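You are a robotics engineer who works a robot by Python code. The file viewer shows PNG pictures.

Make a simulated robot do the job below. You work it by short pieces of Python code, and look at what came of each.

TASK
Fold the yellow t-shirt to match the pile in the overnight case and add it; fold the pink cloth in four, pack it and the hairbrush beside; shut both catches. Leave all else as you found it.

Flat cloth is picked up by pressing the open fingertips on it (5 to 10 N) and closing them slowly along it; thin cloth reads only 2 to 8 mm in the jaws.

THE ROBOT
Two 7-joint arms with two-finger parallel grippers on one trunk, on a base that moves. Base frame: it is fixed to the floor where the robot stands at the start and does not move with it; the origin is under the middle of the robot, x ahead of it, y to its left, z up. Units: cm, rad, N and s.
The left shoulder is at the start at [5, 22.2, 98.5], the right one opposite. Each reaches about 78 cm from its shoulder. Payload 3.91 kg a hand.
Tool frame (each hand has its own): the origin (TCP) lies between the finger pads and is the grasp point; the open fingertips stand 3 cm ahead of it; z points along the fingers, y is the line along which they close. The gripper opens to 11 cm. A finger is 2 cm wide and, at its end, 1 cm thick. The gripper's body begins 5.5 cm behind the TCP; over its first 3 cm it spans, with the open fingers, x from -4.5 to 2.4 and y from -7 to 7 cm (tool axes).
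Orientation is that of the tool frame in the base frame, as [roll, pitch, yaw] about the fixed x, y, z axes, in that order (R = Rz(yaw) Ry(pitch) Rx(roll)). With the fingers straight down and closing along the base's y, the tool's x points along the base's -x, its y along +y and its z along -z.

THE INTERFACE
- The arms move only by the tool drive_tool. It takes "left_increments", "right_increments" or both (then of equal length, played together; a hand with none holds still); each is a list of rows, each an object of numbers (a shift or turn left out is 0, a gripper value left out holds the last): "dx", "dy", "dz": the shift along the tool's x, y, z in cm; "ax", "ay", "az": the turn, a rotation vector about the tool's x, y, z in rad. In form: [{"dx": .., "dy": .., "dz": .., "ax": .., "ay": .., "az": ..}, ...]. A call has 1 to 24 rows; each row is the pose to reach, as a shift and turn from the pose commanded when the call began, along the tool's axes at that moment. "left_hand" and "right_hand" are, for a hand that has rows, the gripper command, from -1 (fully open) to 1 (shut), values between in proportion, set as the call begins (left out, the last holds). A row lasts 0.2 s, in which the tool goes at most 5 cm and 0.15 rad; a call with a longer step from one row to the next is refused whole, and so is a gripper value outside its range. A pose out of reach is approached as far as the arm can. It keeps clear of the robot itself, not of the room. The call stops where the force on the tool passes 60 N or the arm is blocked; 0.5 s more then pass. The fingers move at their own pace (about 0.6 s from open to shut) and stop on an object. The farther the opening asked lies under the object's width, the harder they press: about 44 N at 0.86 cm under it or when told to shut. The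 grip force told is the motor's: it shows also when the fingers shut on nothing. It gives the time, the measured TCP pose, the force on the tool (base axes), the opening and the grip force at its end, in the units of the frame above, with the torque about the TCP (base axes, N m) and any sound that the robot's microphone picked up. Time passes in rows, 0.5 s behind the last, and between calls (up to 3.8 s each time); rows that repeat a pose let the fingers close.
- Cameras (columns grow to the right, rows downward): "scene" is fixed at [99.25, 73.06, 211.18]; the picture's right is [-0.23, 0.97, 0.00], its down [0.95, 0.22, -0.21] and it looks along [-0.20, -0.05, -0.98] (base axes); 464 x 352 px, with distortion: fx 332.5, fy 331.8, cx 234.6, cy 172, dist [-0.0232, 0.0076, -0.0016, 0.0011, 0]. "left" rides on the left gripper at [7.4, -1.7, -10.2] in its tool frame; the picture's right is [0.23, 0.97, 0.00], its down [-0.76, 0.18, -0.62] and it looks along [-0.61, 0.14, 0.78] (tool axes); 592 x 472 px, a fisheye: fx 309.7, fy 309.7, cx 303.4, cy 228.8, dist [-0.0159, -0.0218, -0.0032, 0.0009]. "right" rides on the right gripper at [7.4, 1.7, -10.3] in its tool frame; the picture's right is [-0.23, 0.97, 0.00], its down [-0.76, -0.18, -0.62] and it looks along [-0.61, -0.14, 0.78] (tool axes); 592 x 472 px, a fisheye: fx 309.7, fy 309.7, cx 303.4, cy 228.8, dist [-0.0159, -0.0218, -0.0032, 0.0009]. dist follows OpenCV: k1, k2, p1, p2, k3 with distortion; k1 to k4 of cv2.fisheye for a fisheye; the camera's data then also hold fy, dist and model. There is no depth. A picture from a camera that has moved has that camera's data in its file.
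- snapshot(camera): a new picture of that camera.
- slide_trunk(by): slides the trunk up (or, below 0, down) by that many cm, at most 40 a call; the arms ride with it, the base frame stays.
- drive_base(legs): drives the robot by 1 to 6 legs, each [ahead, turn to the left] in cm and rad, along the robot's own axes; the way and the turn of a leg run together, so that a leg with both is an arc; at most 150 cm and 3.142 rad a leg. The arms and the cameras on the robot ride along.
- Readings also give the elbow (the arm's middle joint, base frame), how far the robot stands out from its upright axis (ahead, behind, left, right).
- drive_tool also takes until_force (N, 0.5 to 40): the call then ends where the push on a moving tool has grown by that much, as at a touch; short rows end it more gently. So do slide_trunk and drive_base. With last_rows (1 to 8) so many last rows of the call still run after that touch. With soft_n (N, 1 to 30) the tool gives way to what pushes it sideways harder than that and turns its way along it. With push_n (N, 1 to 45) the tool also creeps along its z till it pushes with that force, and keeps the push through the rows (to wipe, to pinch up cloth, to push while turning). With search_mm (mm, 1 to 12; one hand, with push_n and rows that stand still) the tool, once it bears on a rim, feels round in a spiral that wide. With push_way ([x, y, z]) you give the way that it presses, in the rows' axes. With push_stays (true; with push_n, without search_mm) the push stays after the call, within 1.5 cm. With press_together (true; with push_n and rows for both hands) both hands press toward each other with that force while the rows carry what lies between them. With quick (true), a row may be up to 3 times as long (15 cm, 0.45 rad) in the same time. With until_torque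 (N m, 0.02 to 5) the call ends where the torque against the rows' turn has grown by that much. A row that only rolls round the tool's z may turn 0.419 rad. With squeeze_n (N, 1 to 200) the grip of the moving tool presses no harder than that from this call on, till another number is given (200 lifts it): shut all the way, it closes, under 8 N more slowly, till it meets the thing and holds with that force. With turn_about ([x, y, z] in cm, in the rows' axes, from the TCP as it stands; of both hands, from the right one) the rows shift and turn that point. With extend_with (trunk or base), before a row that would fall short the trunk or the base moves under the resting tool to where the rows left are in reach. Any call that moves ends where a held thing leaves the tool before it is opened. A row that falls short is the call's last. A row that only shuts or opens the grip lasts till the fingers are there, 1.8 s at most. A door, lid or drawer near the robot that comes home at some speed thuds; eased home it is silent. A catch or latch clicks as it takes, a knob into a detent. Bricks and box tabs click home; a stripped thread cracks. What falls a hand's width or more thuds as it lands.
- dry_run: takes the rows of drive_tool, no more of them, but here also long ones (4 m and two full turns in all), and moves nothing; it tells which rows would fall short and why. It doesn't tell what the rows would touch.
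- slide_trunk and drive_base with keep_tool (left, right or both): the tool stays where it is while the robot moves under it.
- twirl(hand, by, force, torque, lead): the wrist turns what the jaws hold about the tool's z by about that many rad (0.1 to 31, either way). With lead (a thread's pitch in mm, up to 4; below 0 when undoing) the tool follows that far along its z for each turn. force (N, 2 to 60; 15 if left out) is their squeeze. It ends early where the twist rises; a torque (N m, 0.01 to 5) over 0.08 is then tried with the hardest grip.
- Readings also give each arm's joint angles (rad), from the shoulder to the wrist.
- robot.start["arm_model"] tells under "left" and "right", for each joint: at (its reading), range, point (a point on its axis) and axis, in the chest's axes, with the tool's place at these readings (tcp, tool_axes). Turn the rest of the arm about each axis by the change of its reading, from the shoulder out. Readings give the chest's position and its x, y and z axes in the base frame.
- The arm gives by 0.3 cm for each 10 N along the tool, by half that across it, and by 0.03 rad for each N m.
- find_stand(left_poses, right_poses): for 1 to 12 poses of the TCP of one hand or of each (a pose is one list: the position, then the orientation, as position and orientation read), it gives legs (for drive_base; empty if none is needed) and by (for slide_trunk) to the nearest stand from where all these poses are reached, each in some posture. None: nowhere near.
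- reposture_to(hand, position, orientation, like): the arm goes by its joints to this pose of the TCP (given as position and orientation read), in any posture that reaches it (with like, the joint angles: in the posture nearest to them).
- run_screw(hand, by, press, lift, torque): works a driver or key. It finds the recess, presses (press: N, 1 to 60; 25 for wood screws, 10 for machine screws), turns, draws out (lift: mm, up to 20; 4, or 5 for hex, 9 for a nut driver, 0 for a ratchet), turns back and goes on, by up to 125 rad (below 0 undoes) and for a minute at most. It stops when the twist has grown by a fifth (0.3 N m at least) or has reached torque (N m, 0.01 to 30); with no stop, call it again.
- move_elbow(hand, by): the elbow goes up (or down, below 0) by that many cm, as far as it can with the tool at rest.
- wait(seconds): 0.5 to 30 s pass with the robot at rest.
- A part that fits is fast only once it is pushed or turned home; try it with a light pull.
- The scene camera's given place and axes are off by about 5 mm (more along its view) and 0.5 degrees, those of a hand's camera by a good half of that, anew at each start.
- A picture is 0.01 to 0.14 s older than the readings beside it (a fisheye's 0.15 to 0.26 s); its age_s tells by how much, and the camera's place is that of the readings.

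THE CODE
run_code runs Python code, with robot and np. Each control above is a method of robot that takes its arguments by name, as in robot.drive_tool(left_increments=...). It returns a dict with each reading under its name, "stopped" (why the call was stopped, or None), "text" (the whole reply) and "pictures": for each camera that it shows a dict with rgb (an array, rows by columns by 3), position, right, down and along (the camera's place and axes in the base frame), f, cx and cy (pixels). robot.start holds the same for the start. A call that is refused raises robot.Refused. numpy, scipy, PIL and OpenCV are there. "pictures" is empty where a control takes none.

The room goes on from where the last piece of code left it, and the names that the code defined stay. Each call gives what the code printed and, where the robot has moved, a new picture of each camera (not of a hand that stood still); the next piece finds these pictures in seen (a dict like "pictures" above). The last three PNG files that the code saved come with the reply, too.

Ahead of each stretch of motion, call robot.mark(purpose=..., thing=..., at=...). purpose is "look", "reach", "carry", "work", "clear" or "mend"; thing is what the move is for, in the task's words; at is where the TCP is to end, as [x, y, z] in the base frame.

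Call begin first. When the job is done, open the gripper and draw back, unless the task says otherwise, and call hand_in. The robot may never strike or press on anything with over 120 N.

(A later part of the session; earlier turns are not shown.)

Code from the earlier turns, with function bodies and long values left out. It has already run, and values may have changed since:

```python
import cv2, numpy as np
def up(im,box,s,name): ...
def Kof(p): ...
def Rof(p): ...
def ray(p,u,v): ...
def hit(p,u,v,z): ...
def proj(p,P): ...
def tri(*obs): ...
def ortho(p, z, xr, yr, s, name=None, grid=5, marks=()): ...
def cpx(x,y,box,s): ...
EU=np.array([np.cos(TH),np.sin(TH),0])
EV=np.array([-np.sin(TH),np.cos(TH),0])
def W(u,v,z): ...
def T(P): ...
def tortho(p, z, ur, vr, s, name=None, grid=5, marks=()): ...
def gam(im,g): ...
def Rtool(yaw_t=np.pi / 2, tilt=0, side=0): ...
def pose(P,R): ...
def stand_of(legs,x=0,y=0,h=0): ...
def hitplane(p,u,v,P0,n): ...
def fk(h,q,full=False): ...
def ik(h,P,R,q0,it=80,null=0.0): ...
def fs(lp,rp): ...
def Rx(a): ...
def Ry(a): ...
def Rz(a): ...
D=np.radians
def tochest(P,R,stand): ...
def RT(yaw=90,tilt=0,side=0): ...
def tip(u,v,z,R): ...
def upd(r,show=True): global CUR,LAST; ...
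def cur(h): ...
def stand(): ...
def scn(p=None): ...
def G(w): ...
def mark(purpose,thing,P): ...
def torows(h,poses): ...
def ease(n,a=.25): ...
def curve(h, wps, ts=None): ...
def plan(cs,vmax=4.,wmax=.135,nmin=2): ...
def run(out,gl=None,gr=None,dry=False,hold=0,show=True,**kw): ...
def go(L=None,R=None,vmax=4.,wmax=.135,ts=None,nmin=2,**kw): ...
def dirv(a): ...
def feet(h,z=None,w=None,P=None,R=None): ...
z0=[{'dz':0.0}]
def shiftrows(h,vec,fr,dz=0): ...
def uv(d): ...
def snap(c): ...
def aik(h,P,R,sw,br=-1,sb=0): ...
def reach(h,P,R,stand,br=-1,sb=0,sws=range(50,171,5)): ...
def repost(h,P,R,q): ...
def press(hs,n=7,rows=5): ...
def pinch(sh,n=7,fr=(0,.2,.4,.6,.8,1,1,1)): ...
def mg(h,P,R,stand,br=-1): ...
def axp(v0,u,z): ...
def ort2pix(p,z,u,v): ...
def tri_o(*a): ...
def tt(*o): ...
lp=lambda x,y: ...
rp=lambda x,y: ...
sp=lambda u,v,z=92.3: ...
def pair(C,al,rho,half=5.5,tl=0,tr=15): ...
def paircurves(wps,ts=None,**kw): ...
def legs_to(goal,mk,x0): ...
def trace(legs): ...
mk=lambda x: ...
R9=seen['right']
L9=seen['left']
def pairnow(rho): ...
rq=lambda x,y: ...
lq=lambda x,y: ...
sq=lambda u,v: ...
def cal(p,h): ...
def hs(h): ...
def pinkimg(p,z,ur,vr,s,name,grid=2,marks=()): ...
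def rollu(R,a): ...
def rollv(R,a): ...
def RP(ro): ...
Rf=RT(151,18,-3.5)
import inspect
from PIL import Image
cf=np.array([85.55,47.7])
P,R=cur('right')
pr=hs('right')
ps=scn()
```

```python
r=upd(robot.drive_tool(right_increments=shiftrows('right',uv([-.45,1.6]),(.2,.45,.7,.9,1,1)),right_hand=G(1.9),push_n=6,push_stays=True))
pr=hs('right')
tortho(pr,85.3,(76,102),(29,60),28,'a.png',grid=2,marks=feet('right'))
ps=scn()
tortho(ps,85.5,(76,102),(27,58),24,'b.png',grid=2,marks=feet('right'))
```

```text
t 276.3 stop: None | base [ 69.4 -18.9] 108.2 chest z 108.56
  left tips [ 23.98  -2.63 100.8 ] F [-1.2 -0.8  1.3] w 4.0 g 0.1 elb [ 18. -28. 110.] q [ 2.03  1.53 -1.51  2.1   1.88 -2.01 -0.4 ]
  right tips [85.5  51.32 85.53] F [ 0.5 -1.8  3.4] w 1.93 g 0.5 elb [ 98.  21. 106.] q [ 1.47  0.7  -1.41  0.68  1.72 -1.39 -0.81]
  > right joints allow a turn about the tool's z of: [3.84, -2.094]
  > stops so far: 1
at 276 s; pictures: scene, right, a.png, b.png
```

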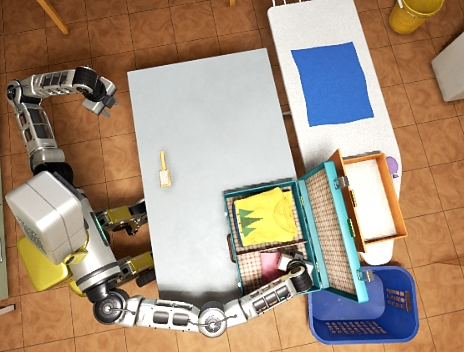

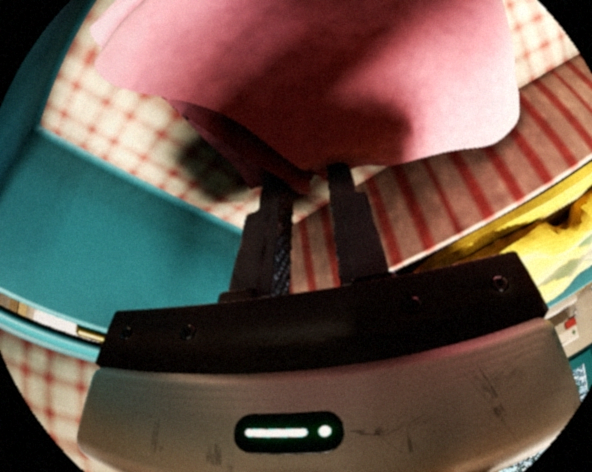

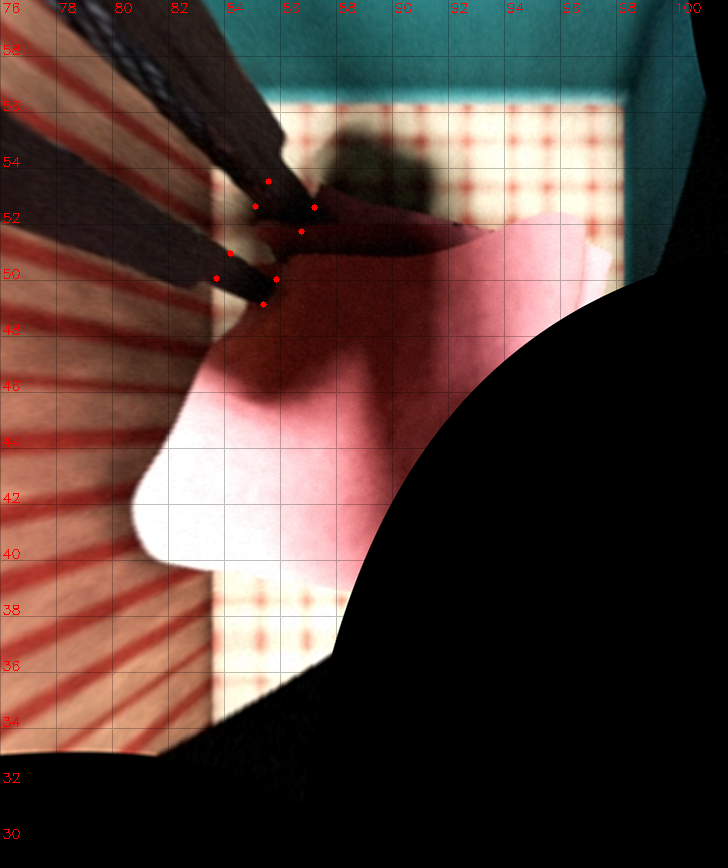

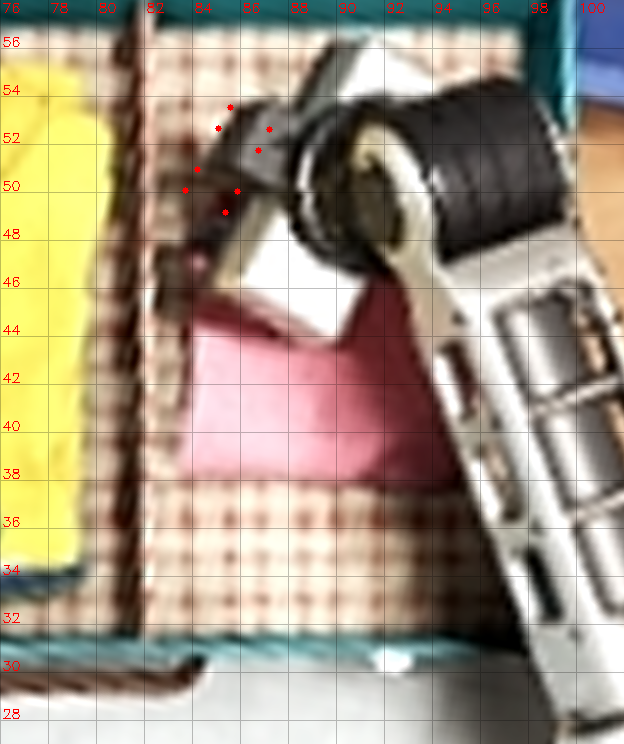

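```python
mark('clear','pink cloth',tip(86.5,45,96,RT(158,14,0)))
r=go(R=[(W(85.9,51.0,88.0),Rf),(W(86.5,49,93),RT(153,17,-2)),(W(86.5,45,96),RT(158,14,0))],vmax=2.5)
pr=hs('right')
tortho(pr,85.5,(76,102),(29,60),28,'a.png',grid=2)
ps=scn(snap('scene'))
tortho(ps,85.5,(76,102),(27,58),24,'b.png',grid=2)
```

```text
t 278.1 stop: None | base [ 69.4 -18.9] 108.2 chest z 108.56
  left tips [ 23.98  -2.6  100.79] F [-1.2 -0.7  1.3] w 4.0 g 0.0 elb [ 18. -28. 110.] q [ 2.03  1.53 -1.51  2.1   1.88 -2.01 -0.4 ]
  right tips [86.51 45.01 95.91] F [-0.1  1.8  2.3] w 1.92 g 0.1 elb [104.  18. 111.] q [ 1.66  0.93 -1.42  1.17  1.68 -1.6  -0.61]
  > right joints allow a turn about the tool's z of: [3.491, -2.269]
  > stops so far: 1
at 278 s; pictures: scene, right, a.png, b.png
```

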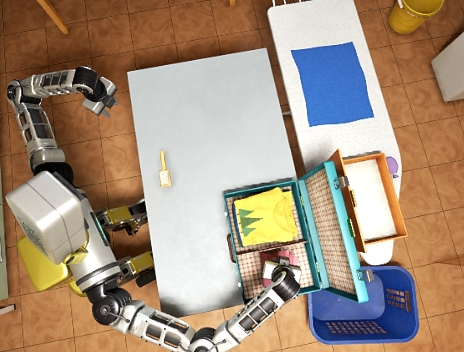

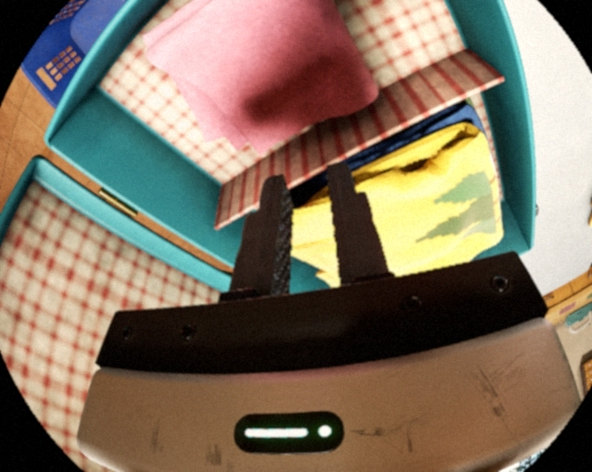

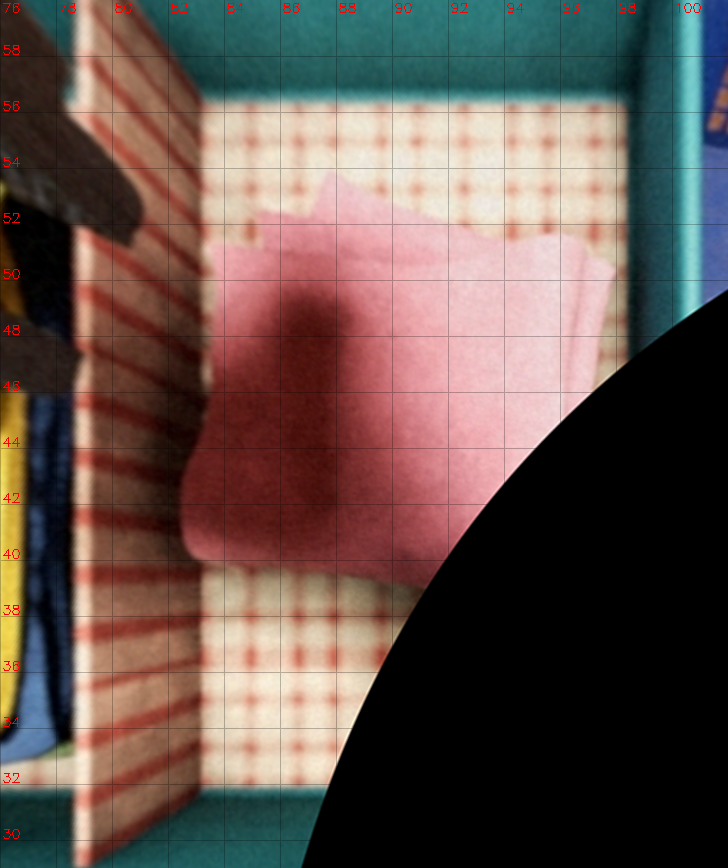

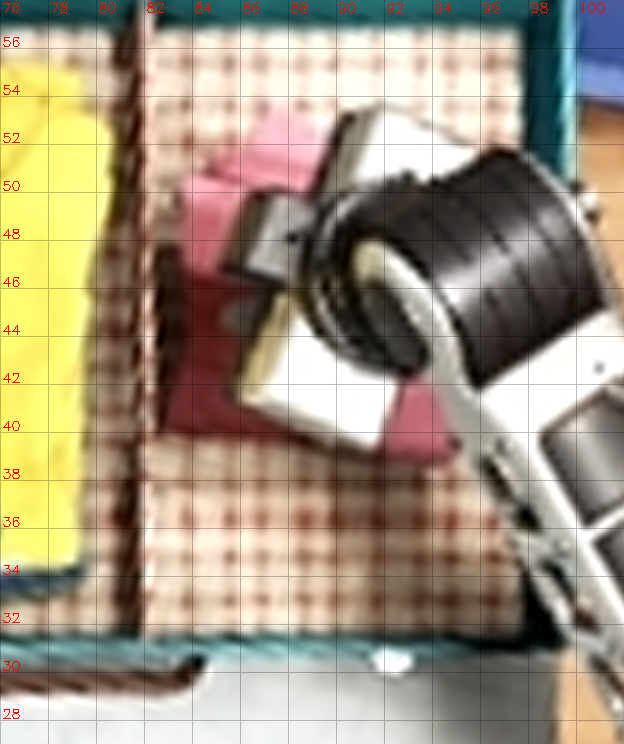

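```python
tortho(ps,85.0,(32,56),(3,17),36,'a.png',grid=2)
Rb=RT(180,0,0)
path=[(W(80,35,98),RT(165,9,0)),(W(58,16,96),RT(177,2,0)),(W(43.6,10,91),Rb)]
for P,R in path: print(reach('right',P-3*R[:,2],R,stand()))
print(reach('right',tip(43.6,10,84.4,Rb),Rb,stand()))
print(reach('right',tip(89.6,35.2,85.1,Rb),Rb,stand()))
d=go(R=path+[(W(43.6,10,84.5),Rb)],dry=True)
```

```text
m0.53 L43 sw(65, 120) q[ 2.1  0.9 -2.   1.6  1.9 -1.5 -0.4]
m0.67 L39 sw(70, 160) q[ 2.2  0.3 -1.9  1.8  2.1 -1.3  0.2]
m0.17 L49 sw(60, 145) q[ 1.7 -0.2 -1.6  1.3  1.7 -1.6  0.3]
m0.17 L49 sw(50, 135) q[ 1.5 -0.2 -1.5  1.3  1.5 -1.6  0.3]
m0.59 L42 sw(60, 120) q[ 1.8  1.1 -1.9  1.7  1.7 -1.4 -0.7]
27 rows: every row is in reach
at 278 s; pictures: scene, a.png
```

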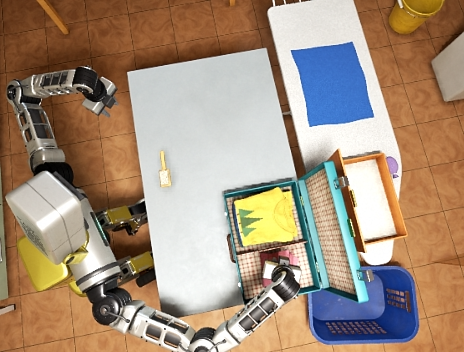

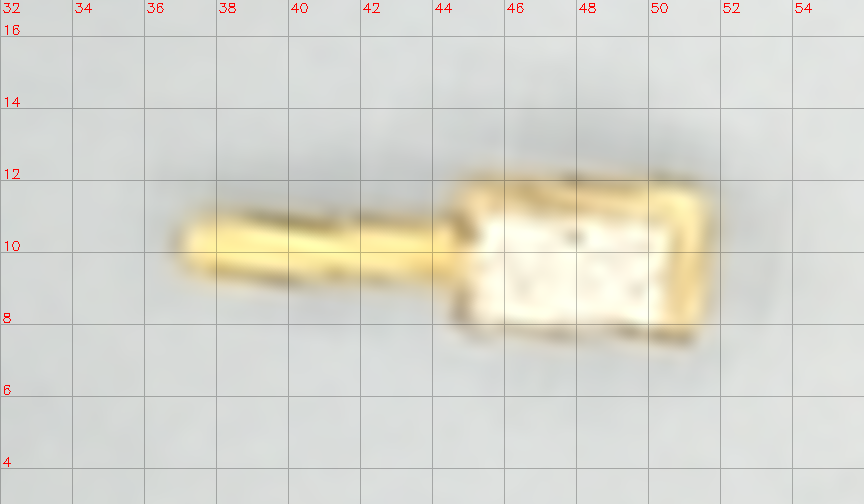

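```python
Rb=RT(178,0,0)
mark('reach','hairbrush',tip(43.1,10,84.4,Rb))
path=[(W(80,35,98),RT(165,9,0)),(W(58,16,96),RT(176,2,0)),(W(43.1,10,90),Rb)]
r=go(R=path,gr=4.5)
pr=hs('right')
tortho(pr,85.0,(32,56),(3,17),36,'a.png',grid=2,marks=feet('right'))
ps=scn(snap('scene'))
tortho(ps,85.5,(56,104),(25,70),18,'b.png',grid=5)
```

```text
t 282.4 stop: None | base [ 69.4 -18.9] 108.2 chest z 108.58
  left tips [ 23.98  -2.6  100.78] F [-1.3 -1.   1.2] w 4.0 g 0.0 elb [ 18. -28. 110.] q [ 2.03  1.53 -1.51  2.1   1.87 -2.01 -0.4 ]
  right tips [43.29  9.77 89.91] F [1.5 0.4 2.2] w 4.51 g 0.0 elb [ 71.  17. 112.] q [ 1.68 -0.25 -1.57  1.32  1.68 -1.57  0.34]
  > right joints allow a turn about the tool's z of: [2.618, -3.316]
  > stops so far: 1
at 282 s; pictures: scene, right, a.png, b.png
```

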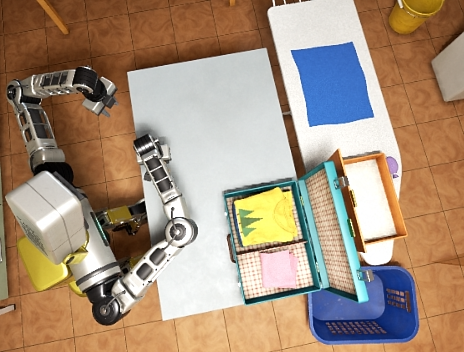

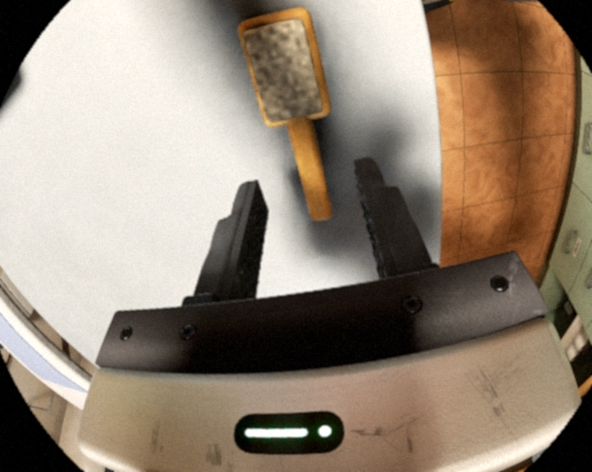

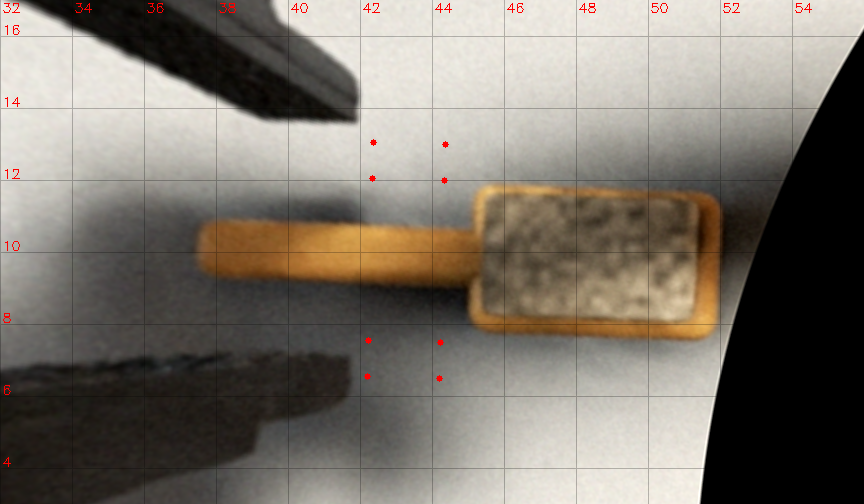

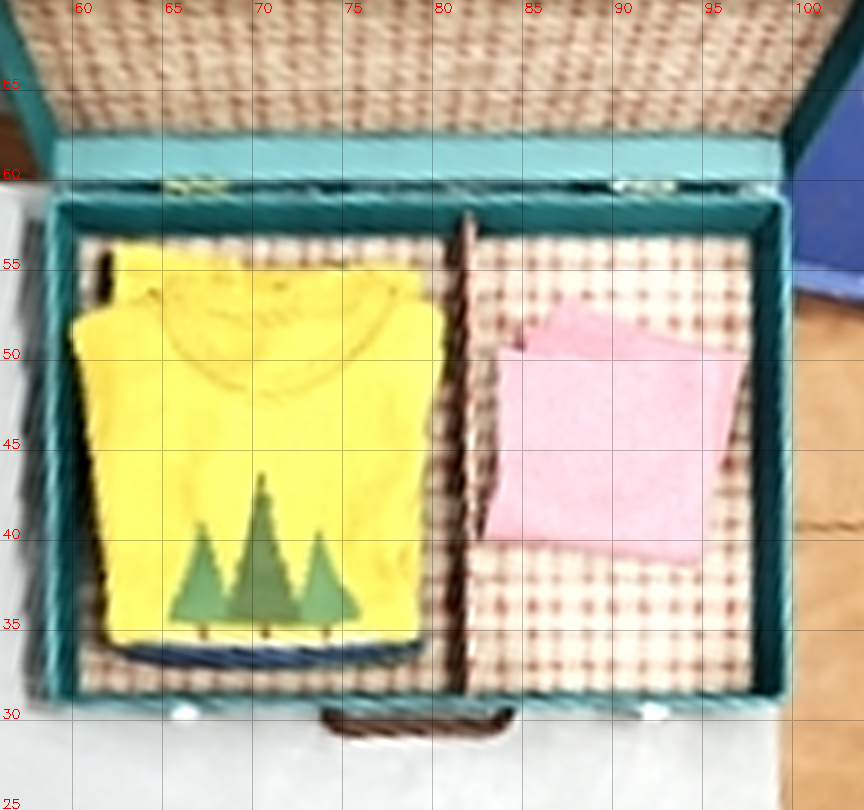

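```python
r=go(R=[(W(43.45,9.9,87),Rb),(W(43.45,9.9,84.45),Rb)],vmax=2)
r=upd(robot.drive_tool(right_increments=z0*5,right_hand=1,squeeze_n=25))
pr=hs('right')
tortho(pr,85.2,(32,56),(3,17),36,'a.png',grid=2,marks=feet('right'))
```

```text
t 283.6 stop: None | base [ 69.4 -18.9] 108.2 chest z 108.58
  left tips [ 23.97  -2.59 100.79] F [-1.2 -1.1  1.1] w 4.0 g 0.0 elb [ 18. -28. 110.] q [ 2.03  1.53 -1.51  2.1   1.87 -2.01 -0.4 ]
  right tips [43.37  9.97 84.4 ] F [0.6 0.1 1.1] w 4.51 g 0.0 elb [ 71.  17. 109.] q [ 1.58 -0.25 -1.66  1.32  1.6  -1.49  0.35]
  > right joints allow a turn about the tool's z of: [2.618, -3.316]
  > stops so far: 1
t 286.0 stop: None | base [ 69.4 -18.9] 108.2 chest z 108.58
  left tips [ 23.98  -2.6  100.79] F [-1.3 -1.2  1.2] w 4.0 g 0.0 elb [ 18. -28. 110.] q [ 2.03  1.53 -1.51  2.1   1.87 -2.01 -0.4 ]
  right tips [43.44  9.96 84.47] F [-0.   0.9  0.9] w 1.48 g 25.5 elb [ 71.  17. 109.] q [ 1.58 -0.24 -1.65  1.33  1.6  -1.49  0.35]
  > right joints allow a turn about the tool's z of: [2.618, -3.316]
  > stops so far: 1
at 286 s; pictures: scene, right, a.png
```

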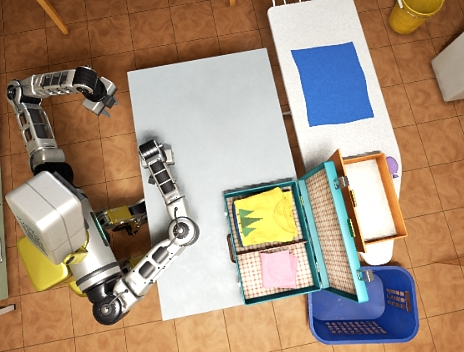

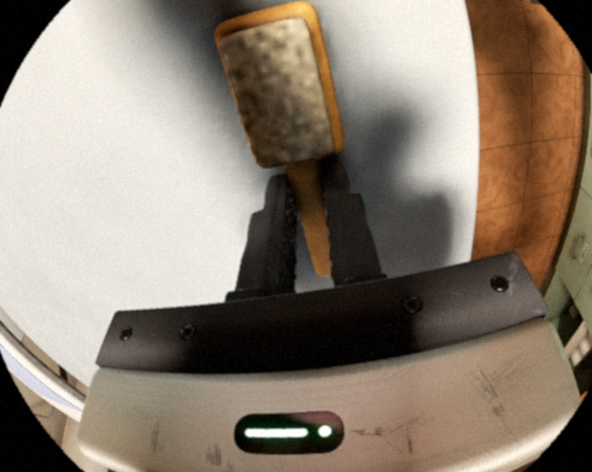

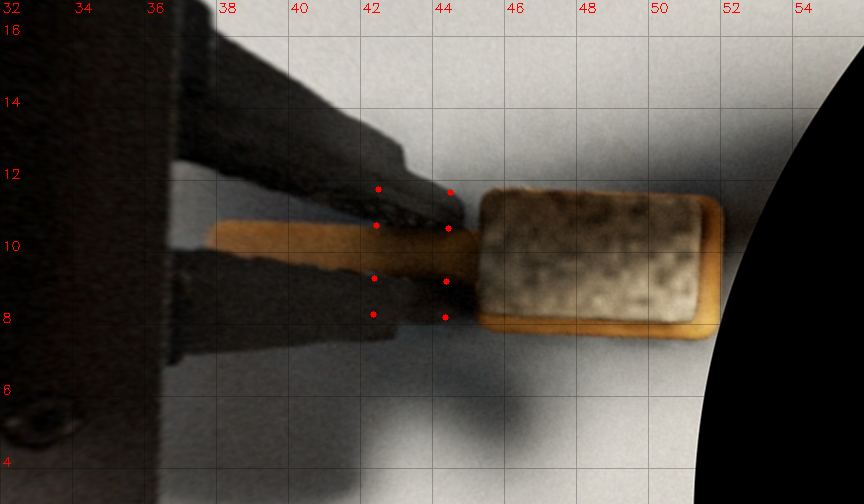

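```python
Rb2=RT(180,0,0)
mark('carry','hairbrush',tip(89.1,35.2,85.15,Rb2))
path=[(W(44,10.2,88),Rb),(W(56,16,95.5),RT(178.5,0,0)),(W(78,29.5,97.5),RT(179.5,0,0)),(W(87.5,34.6,96.5),Rb2),(W(89.1,35.2,94),Rb2)]
d=go(R=path,dry=True)
if 'every row' in d['text']:
    r=go(R=path)
    pr=hs('right')
    tortho(pr,84.7,(76,104),(26,56),28,'a.png',grid=2,marks=feet('right'))
    tortho(pr,94.7,(76,104),(26,44),28,'b.png',grid=2,marks=feet('right'))
```

```text
22 rows: every row is in reach
t 290.8 stop: None | base [ 69.4 -18.9] 108.2 chest z 108.55
  left tips [ 23.98  -2.59 100.79] F [-1.1 -0.8  1.7] w 4.0 g 0.0 elb [ 18. -28. 110.] q [ 2.03  1.53 -1.51  2.1   1.88 -2.01 -0.4 ]
  right tips [89.05 35.25 94.08] F [-0.9  0.3  1.3] w 1.48 g 25.6 elb [109.  15. 110.] q [ 1.66  1.11 -1.44  1.63  1.62 -1.78 -0.73]
  > right joints allow a turn about the tool's z of: [3.665, -2.269]
  > stops so far: 1
at 291 s; pictures: scene, right, a.png, b.png
```

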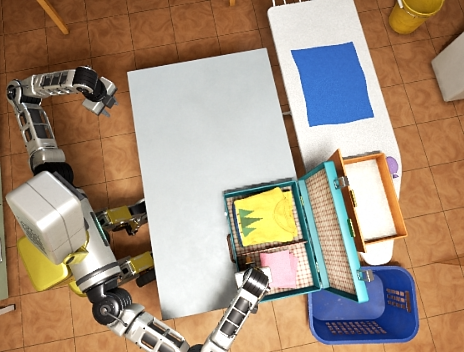

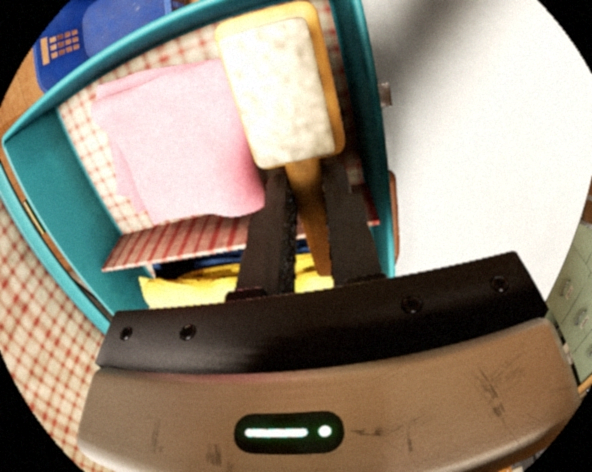

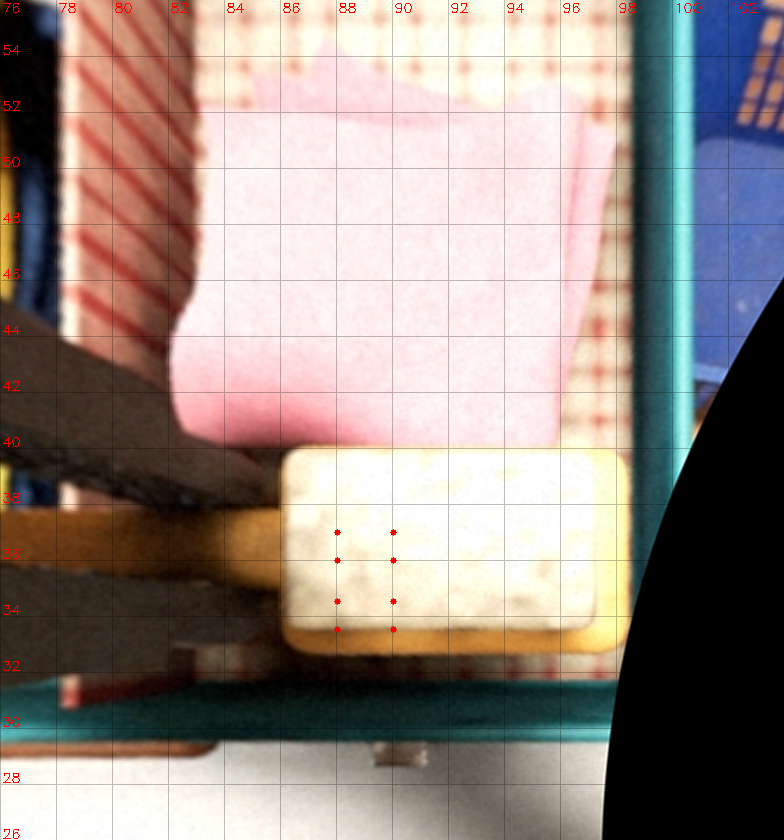

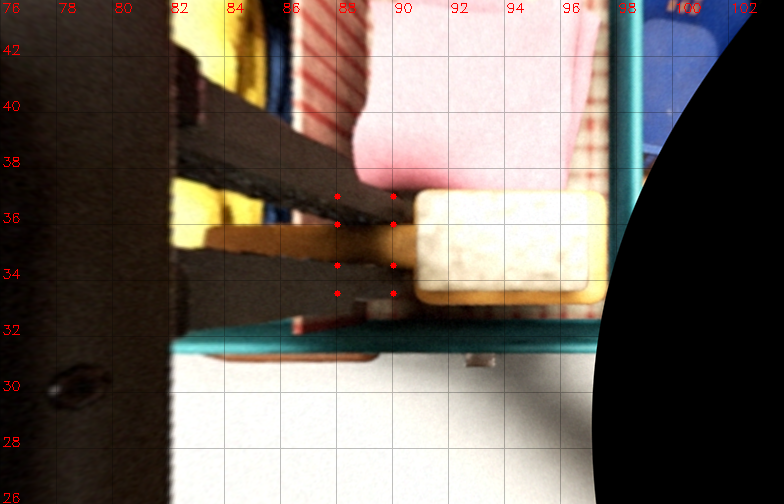

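```python
P,R=cur('right')
for px in [(341,155),(350,193),(361,195),(382,276),(386,281),(268,180),(262,210),(252,214),(236,290),(226,293)]:
    X=hitplane(pr,px[0],px[1],P+R[:,0]*1.0,R[:,0]) if True else None
    print(px,(R.T@(X-P)).round(2))
```

```text
(341, 155) [1.   1.86 3.75]
(350, 193) [1.   1.85 0.22]
(361, 195) [ 1.    2.25 -0.06]
(382, 276) [ 1.    2.23 -4.27]
(386, 281) [ 1.    2.31 -4.48]
(268, 180) [ 1.   -1.75  2.69]
(262, 210) [ 1.   -1.76  0.23]
(252, 214) [ 1.   -2.18  0.09]
(236, 290) [ 1.   -2.19 -3.93]
(226, 293) [ 1.   -2.52 -4.  ]
at 291 s; pictures: none, as the robot has not moved
```

```python
r=go(R=[(W(89.2,35.2,90.5),Rb2),(W(89.2,35.2,86.2),Rb2)],vmax=1.8)
if not r['stopped'] and abs(r['right_wrist_force'][2])<6:
    r=go(R=[(W(89.2,35.2,84.8),Rb2)],vmax=.35,until_force=5)
pr=hs('right')
tortho(pr,85.7,(76,104),(26,48),28,'a.png',grid=2,marks=feet('right'))
```

```text
t 292.5 stop: None | base [ 69.4 -18.9] 108.2 chest z 108.52
  left tips [ 23.98  -2.6  100.79] F [-1.3 -1.   1.6] w 4.0 g 0.1 elb [ 18. -28. 110.] q [ 2.03  1.53 -1.51  2.1   1.88 -2.01 -0.4 ]
  right tips [89.24 35.15 86.14] F [ 0.7 -0.2  1. ] w 1.48 g 26.3 elb [109.  14. 108.] q [ 1.53  1.14 -1.53  1.66  1.55 -1.57 -0.73]
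  > right joints allow a turn about the tool's z of: [3.665, -2.269]
  > stops so far: 1
t 293.9 stop: None | base [ 69.4 -18.9] 108.2 chest z 108.52
  left tips [ 23.97  -2.6  100.79] F [-1.3 -0.9  1.7] w 4.0 g 0.0 elb [ 18. -28. 110.] q [ 2.03  1.53 -1.51  2.1   1.88 -2.01 -0.4 ]
  right tips [89.16 35.2  84.95] F [ 1.1 -0.6  3. ] w 1.48 g 25.6 elb [109.  15. 108.] q [ 1.51  1.14 -1.54  1.66  1.54 -1.55 -0.73]
  > right joints allow a turn about the tool's z of: [3.665, -2.269]
  > stops so far: 1
at 294 s; pictures: scene, right, a.png
```

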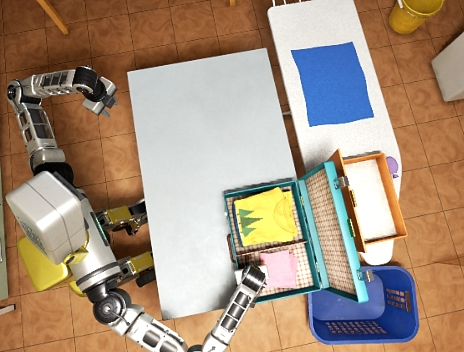

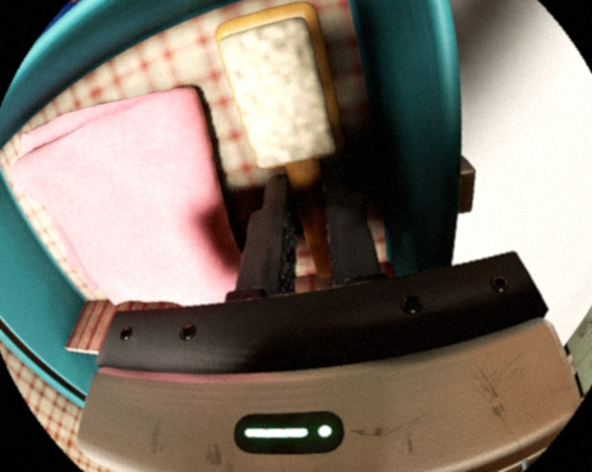

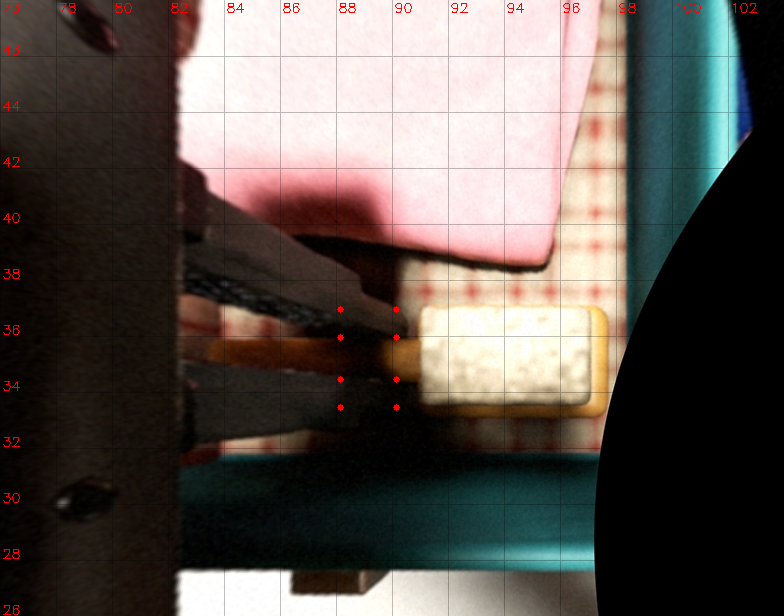

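```python
ps=scn(snap('scene'))
ims=[snap('scene')['rgb'].astype(float) for _ in range(8)]
ps['rgb']=np.mean(ims,0).round().astype(np.uint8)
tortho(ps,118.5,(55,104),(55,75),24,'a.png',grid=2)
pl=hs('left')
Image.fromarray(pl['rgb']).save('b.png')
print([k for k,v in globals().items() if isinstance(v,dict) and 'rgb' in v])
for k,v in list(globals().items()):
    if isinstance(v,dict) and 'rgb' in v and v['rgb'].shape[1]>500:
        q=proj(v,W(79,65,119)[None])[0] if True else None
        d=W(79,65,119)-np.array(v['position'])
        print(k,T(v['position']).round(0),q.round(0),round(np.degrees(np.arccos(d@np.array(v['along'])/np.linalg.norm(d)))))
```

```text
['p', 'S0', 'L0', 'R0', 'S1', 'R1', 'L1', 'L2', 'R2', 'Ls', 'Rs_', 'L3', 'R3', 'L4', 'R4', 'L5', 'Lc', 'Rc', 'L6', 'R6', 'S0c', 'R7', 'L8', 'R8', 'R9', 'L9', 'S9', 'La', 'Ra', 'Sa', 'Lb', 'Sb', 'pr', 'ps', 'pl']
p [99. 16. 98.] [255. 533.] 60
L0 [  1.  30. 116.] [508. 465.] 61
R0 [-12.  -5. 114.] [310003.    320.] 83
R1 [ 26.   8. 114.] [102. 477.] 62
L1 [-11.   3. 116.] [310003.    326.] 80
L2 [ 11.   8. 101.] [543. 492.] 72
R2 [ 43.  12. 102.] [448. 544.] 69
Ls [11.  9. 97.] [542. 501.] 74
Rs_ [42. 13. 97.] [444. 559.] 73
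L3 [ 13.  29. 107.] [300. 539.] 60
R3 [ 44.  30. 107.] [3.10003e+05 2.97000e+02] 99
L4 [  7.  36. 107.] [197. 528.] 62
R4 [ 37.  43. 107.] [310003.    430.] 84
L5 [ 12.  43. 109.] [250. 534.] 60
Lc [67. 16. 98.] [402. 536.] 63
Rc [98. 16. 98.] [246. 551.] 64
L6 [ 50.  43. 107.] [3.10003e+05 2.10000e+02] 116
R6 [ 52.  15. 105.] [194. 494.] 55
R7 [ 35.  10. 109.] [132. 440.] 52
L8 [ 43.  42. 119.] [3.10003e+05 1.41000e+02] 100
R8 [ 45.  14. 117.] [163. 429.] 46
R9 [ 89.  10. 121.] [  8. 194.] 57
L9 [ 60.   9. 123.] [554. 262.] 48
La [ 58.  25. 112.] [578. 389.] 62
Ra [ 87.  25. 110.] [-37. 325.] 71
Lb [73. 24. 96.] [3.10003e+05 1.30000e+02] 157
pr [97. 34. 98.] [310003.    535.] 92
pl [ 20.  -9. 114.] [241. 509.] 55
at 294 s; pictures: a.png, b.png
```

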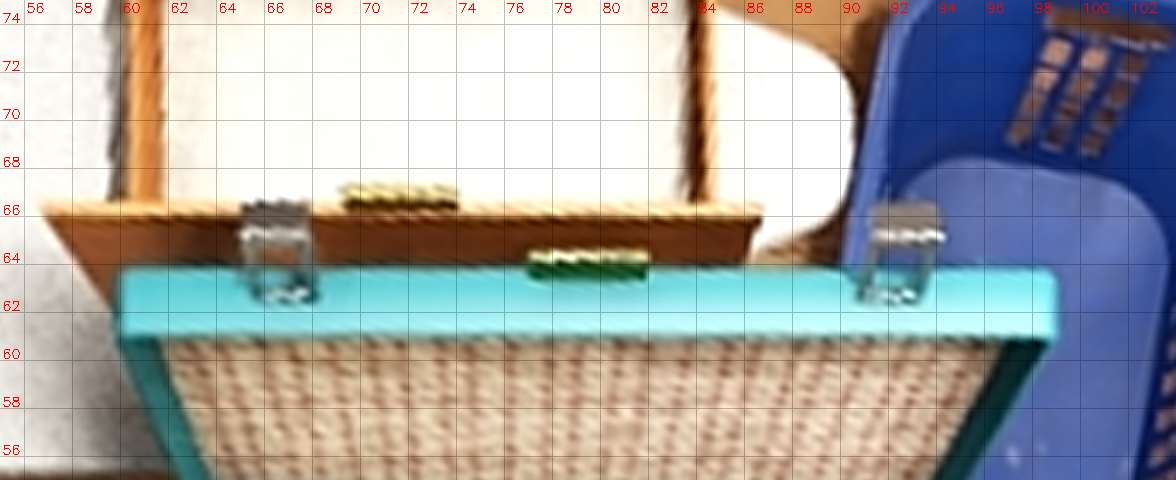

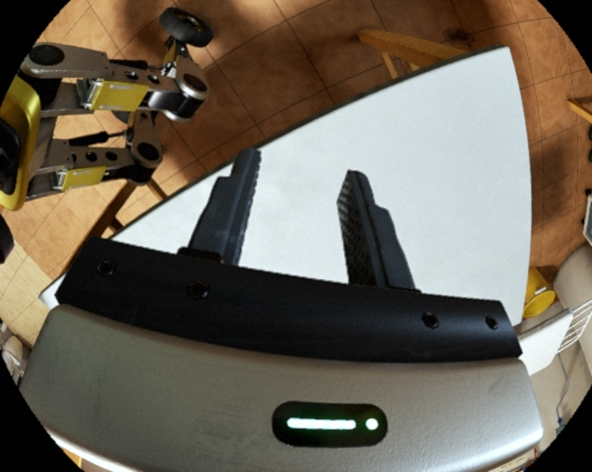

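```python
up(L9['rgb'],(400,120,592,420),3.4,'a.png')
up(R9['rgb'],(0,60,200,380),3.2,'b.png')
up(ps['rgb'],(310,150,385,310),7,'c.png')
```

```text
at 294 s; pictures: a.png, b.png, c.png
```

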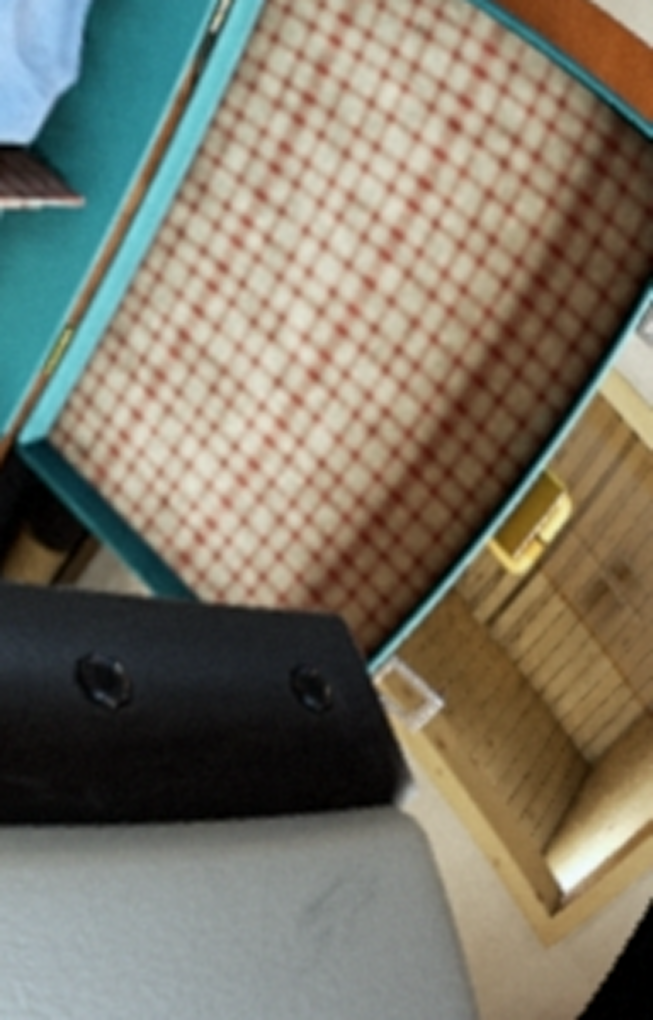

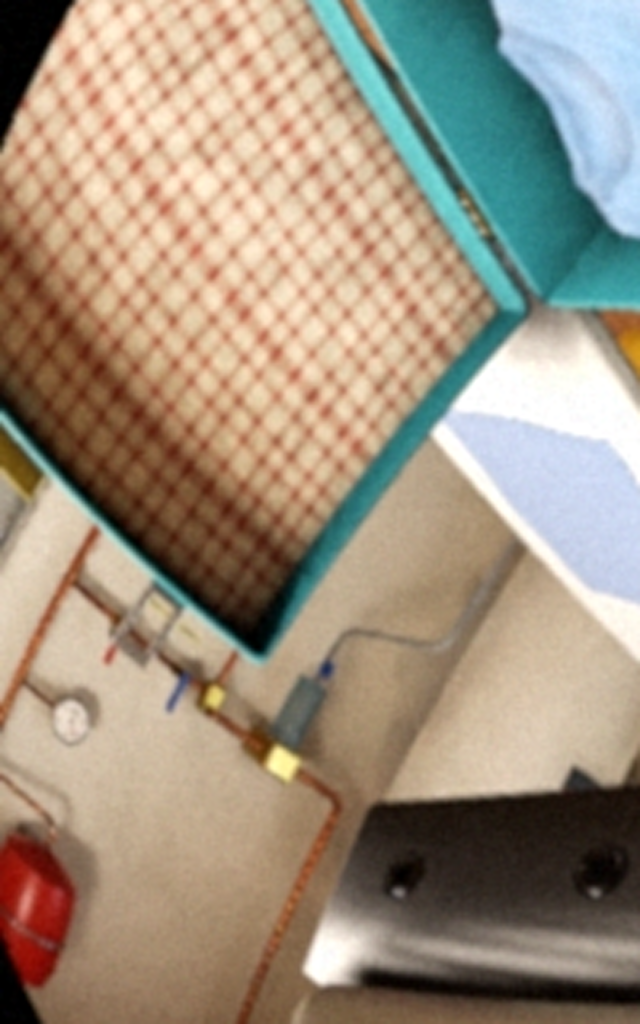

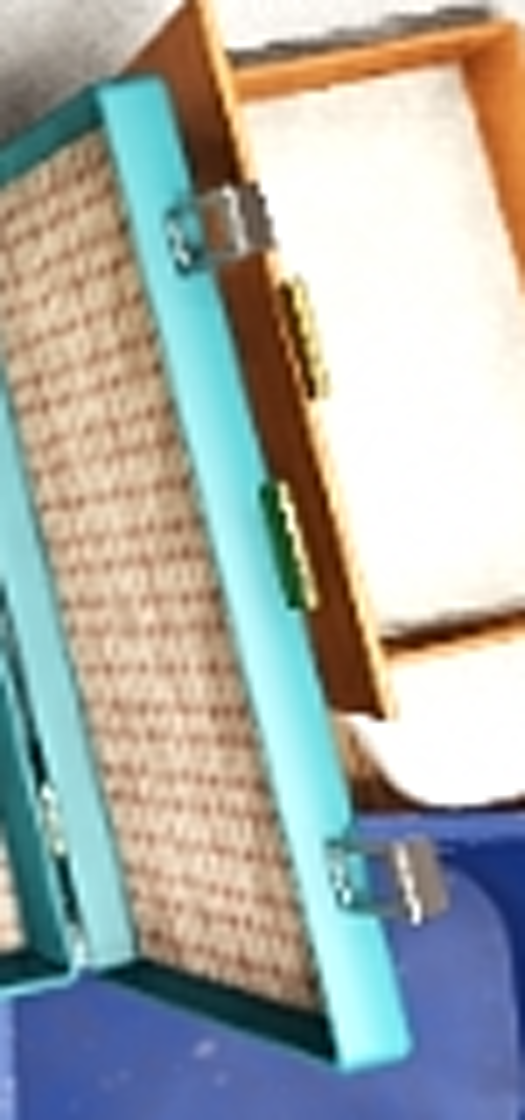

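```python
def pz(x,y,box,s):return (box[0]+(x+.5)/s-.5,box[1]+(y+.5)/s-.5)
bL=((400,120),3.4);bR=((0,60),3.2);bS=((310,150),7)
print('lid rim corner left',tt((R9,*pz(260,660,*bR)),(ps,*pz(98,88,*bS))))
print('tab top left',tt((L9,*pz(574,497,*bL)),(ps,*pz(285,483,*bS))))
print('tab top right',tt((L9,*pz(515,577,*bL)),(ps,*pz(315,607,*bS))))
print('hasp L end',tt((R9,*pz(145,664,*bR)),(ps,*pz(260,183,*bS))))
print('hasp L end2',tt((R9,*pz(113,642,*bR)),(ps,*pz(277,248,*bS))))
for nm,pic,px,b in [('hinge corner',R9,(525,312),bR),('case corner',R9,(548,302),bR),('lid rim top',R9,(260,660),bR)]:
    print(nm,T(hitplane(pic,*pz(*px,*b),W(59.8,0,0),EU)).round(2))
for nm,pic,px,b in [('lid rear corner R',L9,(20,442),bL),('lid inner R',L9,(48,438),bL)]:
    print(nm,T(hitplane(pic,*pz(*px,*b),W(99,0,0),EU)).round(2))
for px in [(548,470),(490,545),(574,497),(515,577)]:
    print('tab on v=63.7',T(hitplane(L9,*pz(*px,*bL),W(0,63.7,0),EV)).round(2))
print(T(L9['position']),T(R9['position']),T(ps['position']))
```

```text
lid rim corner left (array([ 60.2 ,  60.76, 119.6 ]), [0.03, 0.03])
tab top left (array([ 77.03,  63.37, 121.8 ]), [0.08, 0.08])
tab top right (array([ 82.05,  63.08, 122.02]), [0.23, 0.23])
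hasp L end (array([ 65.49,  64.37, 124.08]), [0.41, 0.41])
hasp L end2 (array([ 68.08,  64.31, 124.26]), [0.4, 0.4])
hinge corner [59.8  58.72 93.15]
case corner [59.8  57.27 92.23]
lid rim top [ 59.8   61.4  119.58]
lid rear corner R [99.   59.18 92.25]
lid inner R [99.   61.84 92.43]
tab on v=63.7 [ 77.14  63.7  119.68]
tab on v=63.7 [ 82.45  63.7  119.64]
tab on v=63.7 [ 77.05  63.7  121.8 ]
tab on v=63.7 [ 82.55  63.7  121.98]
[ 60.39662321   8.93713624 123.2       ] [ 89.23201243   9.80364002 120.94      ] [ 77.11842822  31.82036456 211.18      ]
at 294 s; pictures: none, as the robot has not moved
```

```python
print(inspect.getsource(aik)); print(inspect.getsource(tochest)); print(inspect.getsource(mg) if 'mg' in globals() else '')
print([j['range'] for j in robot.start['arm_model']['right']['joints']] if 'joints' in robot.start['arm_model']['right'] else robot.start['arm_model']['right'])
Hv,Hz=57.9,92.5
def lidpt(u,a,r,n):
    a=D(a);return W(u,Hv-r*np.cos(a)+n*np.sin(a),Hz+r*np.sin(a)+n*np.cos(a))
def RH(p,cam='below'):
    return RT(90,90-p,0) if cam=='below' else RT(270,-(90-p),0)
def tabpose(a,p,cam,u=79.55,r=28.9,n=2.7,e=.8):
    R=RH(p,cam);return lidpt(u,a,r,n)+e*R[:,2],R
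st=list(stand())
for cz in (116,122):
  st[3]=cz
  for cam in('below','above'):
    for p0,p1 in((30,5),(35,30)):
        print(cz,cam,p0,p1)
        for a in(95,70,45,20,0):
            P,R=tabpose(a,p1+(p0-p1)*a/95,cam)
            print('   ',a,reach('right',P-3*R[:,2],R,st,sws=range(10,171,5)))
```

```text
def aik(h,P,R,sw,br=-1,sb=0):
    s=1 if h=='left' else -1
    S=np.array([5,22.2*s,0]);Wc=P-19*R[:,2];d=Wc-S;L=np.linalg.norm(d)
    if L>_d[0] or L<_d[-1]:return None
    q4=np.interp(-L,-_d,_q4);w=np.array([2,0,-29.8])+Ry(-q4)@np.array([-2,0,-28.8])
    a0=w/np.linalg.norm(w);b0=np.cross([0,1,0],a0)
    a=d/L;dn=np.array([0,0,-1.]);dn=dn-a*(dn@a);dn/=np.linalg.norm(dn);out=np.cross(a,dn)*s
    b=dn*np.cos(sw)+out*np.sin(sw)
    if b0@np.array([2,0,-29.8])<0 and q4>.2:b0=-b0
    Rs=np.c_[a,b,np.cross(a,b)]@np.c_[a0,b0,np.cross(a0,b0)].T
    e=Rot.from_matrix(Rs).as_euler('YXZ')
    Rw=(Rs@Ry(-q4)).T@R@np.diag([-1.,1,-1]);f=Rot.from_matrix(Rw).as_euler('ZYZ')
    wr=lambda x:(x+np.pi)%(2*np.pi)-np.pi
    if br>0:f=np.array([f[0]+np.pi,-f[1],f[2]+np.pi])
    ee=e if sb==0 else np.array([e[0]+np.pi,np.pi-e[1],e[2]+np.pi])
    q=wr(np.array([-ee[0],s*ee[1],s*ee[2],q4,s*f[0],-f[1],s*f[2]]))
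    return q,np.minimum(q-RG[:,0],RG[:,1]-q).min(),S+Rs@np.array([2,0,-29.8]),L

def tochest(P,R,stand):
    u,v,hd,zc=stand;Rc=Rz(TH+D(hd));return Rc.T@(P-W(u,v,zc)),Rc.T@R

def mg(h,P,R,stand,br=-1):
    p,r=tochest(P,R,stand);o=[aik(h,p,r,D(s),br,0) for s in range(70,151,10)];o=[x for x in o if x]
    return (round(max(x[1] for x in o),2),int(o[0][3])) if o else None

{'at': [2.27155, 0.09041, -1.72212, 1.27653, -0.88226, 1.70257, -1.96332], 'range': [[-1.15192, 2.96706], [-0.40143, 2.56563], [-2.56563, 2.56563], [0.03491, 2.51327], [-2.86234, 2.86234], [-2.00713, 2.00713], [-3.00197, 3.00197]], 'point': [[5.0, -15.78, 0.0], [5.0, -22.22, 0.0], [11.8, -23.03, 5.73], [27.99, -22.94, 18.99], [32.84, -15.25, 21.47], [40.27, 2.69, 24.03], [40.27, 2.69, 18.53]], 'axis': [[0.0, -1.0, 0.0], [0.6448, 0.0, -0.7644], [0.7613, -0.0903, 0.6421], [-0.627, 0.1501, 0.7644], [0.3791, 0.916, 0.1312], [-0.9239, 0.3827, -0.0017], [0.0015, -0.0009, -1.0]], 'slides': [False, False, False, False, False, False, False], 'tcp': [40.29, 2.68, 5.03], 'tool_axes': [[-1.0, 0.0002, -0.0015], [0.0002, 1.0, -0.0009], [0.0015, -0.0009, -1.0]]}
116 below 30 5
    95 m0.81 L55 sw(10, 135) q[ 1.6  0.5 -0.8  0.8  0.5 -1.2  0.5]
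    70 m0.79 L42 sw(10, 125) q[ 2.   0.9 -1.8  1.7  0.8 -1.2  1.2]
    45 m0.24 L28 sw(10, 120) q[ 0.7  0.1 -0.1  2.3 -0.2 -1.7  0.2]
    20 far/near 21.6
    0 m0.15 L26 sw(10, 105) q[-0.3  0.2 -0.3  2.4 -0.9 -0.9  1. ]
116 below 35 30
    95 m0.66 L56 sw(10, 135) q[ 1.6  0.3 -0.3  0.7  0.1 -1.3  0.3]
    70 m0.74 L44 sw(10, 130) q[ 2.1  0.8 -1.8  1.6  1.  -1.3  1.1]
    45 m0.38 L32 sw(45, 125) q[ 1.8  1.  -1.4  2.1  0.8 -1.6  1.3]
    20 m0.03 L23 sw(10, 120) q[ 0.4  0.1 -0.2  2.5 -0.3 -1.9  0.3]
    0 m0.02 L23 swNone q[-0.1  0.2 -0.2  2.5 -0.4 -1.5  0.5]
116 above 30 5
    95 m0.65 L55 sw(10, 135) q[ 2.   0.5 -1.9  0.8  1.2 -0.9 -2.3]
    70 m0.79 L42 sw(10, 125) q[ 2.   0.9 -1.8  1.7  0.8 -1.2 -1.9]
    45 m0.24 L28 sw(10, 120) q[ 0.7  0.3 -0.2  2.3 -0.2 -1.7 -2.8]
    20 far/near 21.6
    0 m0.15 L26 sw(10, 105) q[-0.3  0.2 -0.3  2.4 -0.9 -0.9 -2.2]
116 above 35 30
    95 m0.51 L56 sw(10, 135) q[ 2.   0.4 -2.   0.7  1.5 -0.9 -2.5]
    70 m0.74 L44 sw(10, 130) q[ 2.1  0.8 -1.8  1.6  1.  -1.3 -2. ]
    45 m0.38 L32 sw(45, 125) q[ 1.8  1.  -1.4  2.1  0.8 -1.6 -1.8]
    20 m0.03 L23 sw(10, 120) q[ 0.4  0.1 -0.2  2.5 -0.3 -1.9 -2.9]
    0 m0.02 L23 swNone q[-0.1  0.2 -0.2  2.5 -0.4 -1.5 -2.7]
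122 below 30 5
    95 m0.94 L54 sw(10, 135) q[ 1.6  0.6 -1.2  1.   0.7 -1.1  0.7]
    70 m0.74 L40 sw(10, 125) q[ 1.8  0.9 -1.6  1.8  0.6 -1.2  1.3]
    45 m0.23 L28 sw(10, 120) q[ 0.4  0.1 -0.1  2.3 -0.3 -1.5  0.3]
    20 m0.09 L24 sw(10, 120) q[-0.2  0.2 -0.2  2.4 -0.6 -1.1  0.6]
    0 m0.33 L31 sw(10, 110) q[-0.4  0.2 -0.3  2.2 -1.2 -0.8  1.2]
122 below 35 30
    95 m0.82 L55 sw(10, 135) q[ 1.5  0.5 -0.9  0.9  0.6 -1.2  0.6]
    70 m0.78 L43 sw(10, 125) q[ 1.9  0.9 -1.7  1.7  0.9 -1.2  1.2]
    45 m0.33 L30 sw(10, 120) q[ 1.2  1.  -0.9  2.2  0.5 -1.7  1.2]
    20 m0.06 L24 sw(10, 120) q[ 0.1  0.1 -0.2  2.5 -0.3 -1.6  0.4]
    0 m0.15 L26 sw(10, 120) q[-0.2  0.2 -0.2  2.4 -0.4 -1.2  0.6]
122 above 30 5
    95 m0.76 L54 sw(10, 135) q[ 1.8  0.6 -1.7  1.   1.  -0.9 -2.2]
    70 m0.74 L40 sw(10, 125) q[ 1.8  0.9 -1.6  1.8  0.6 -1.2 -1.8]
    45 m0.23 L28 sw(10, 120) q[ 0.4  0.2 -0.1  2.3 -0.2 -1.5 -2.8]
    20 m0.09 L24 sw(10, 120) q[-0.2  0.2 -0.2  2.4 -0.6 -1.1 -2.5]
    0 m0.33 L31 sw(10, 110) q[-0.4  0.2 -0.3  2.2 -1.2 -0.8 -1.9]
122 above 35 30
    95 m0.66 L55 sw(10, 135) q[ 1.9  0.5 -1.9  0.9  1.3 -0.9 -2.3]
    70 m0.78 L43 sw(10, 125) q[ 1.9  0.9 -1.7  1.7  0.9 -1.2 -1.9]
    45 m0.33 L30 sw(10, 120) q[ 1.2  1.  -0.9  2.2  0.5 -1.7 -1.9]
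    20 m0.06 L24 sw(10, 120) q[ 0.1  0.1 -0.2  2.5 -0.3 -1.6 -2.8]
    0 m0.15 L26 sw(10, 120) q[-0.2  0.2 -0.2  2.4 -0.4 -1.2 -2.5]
at 294 s; pictures: none, as the robot has not moved
```

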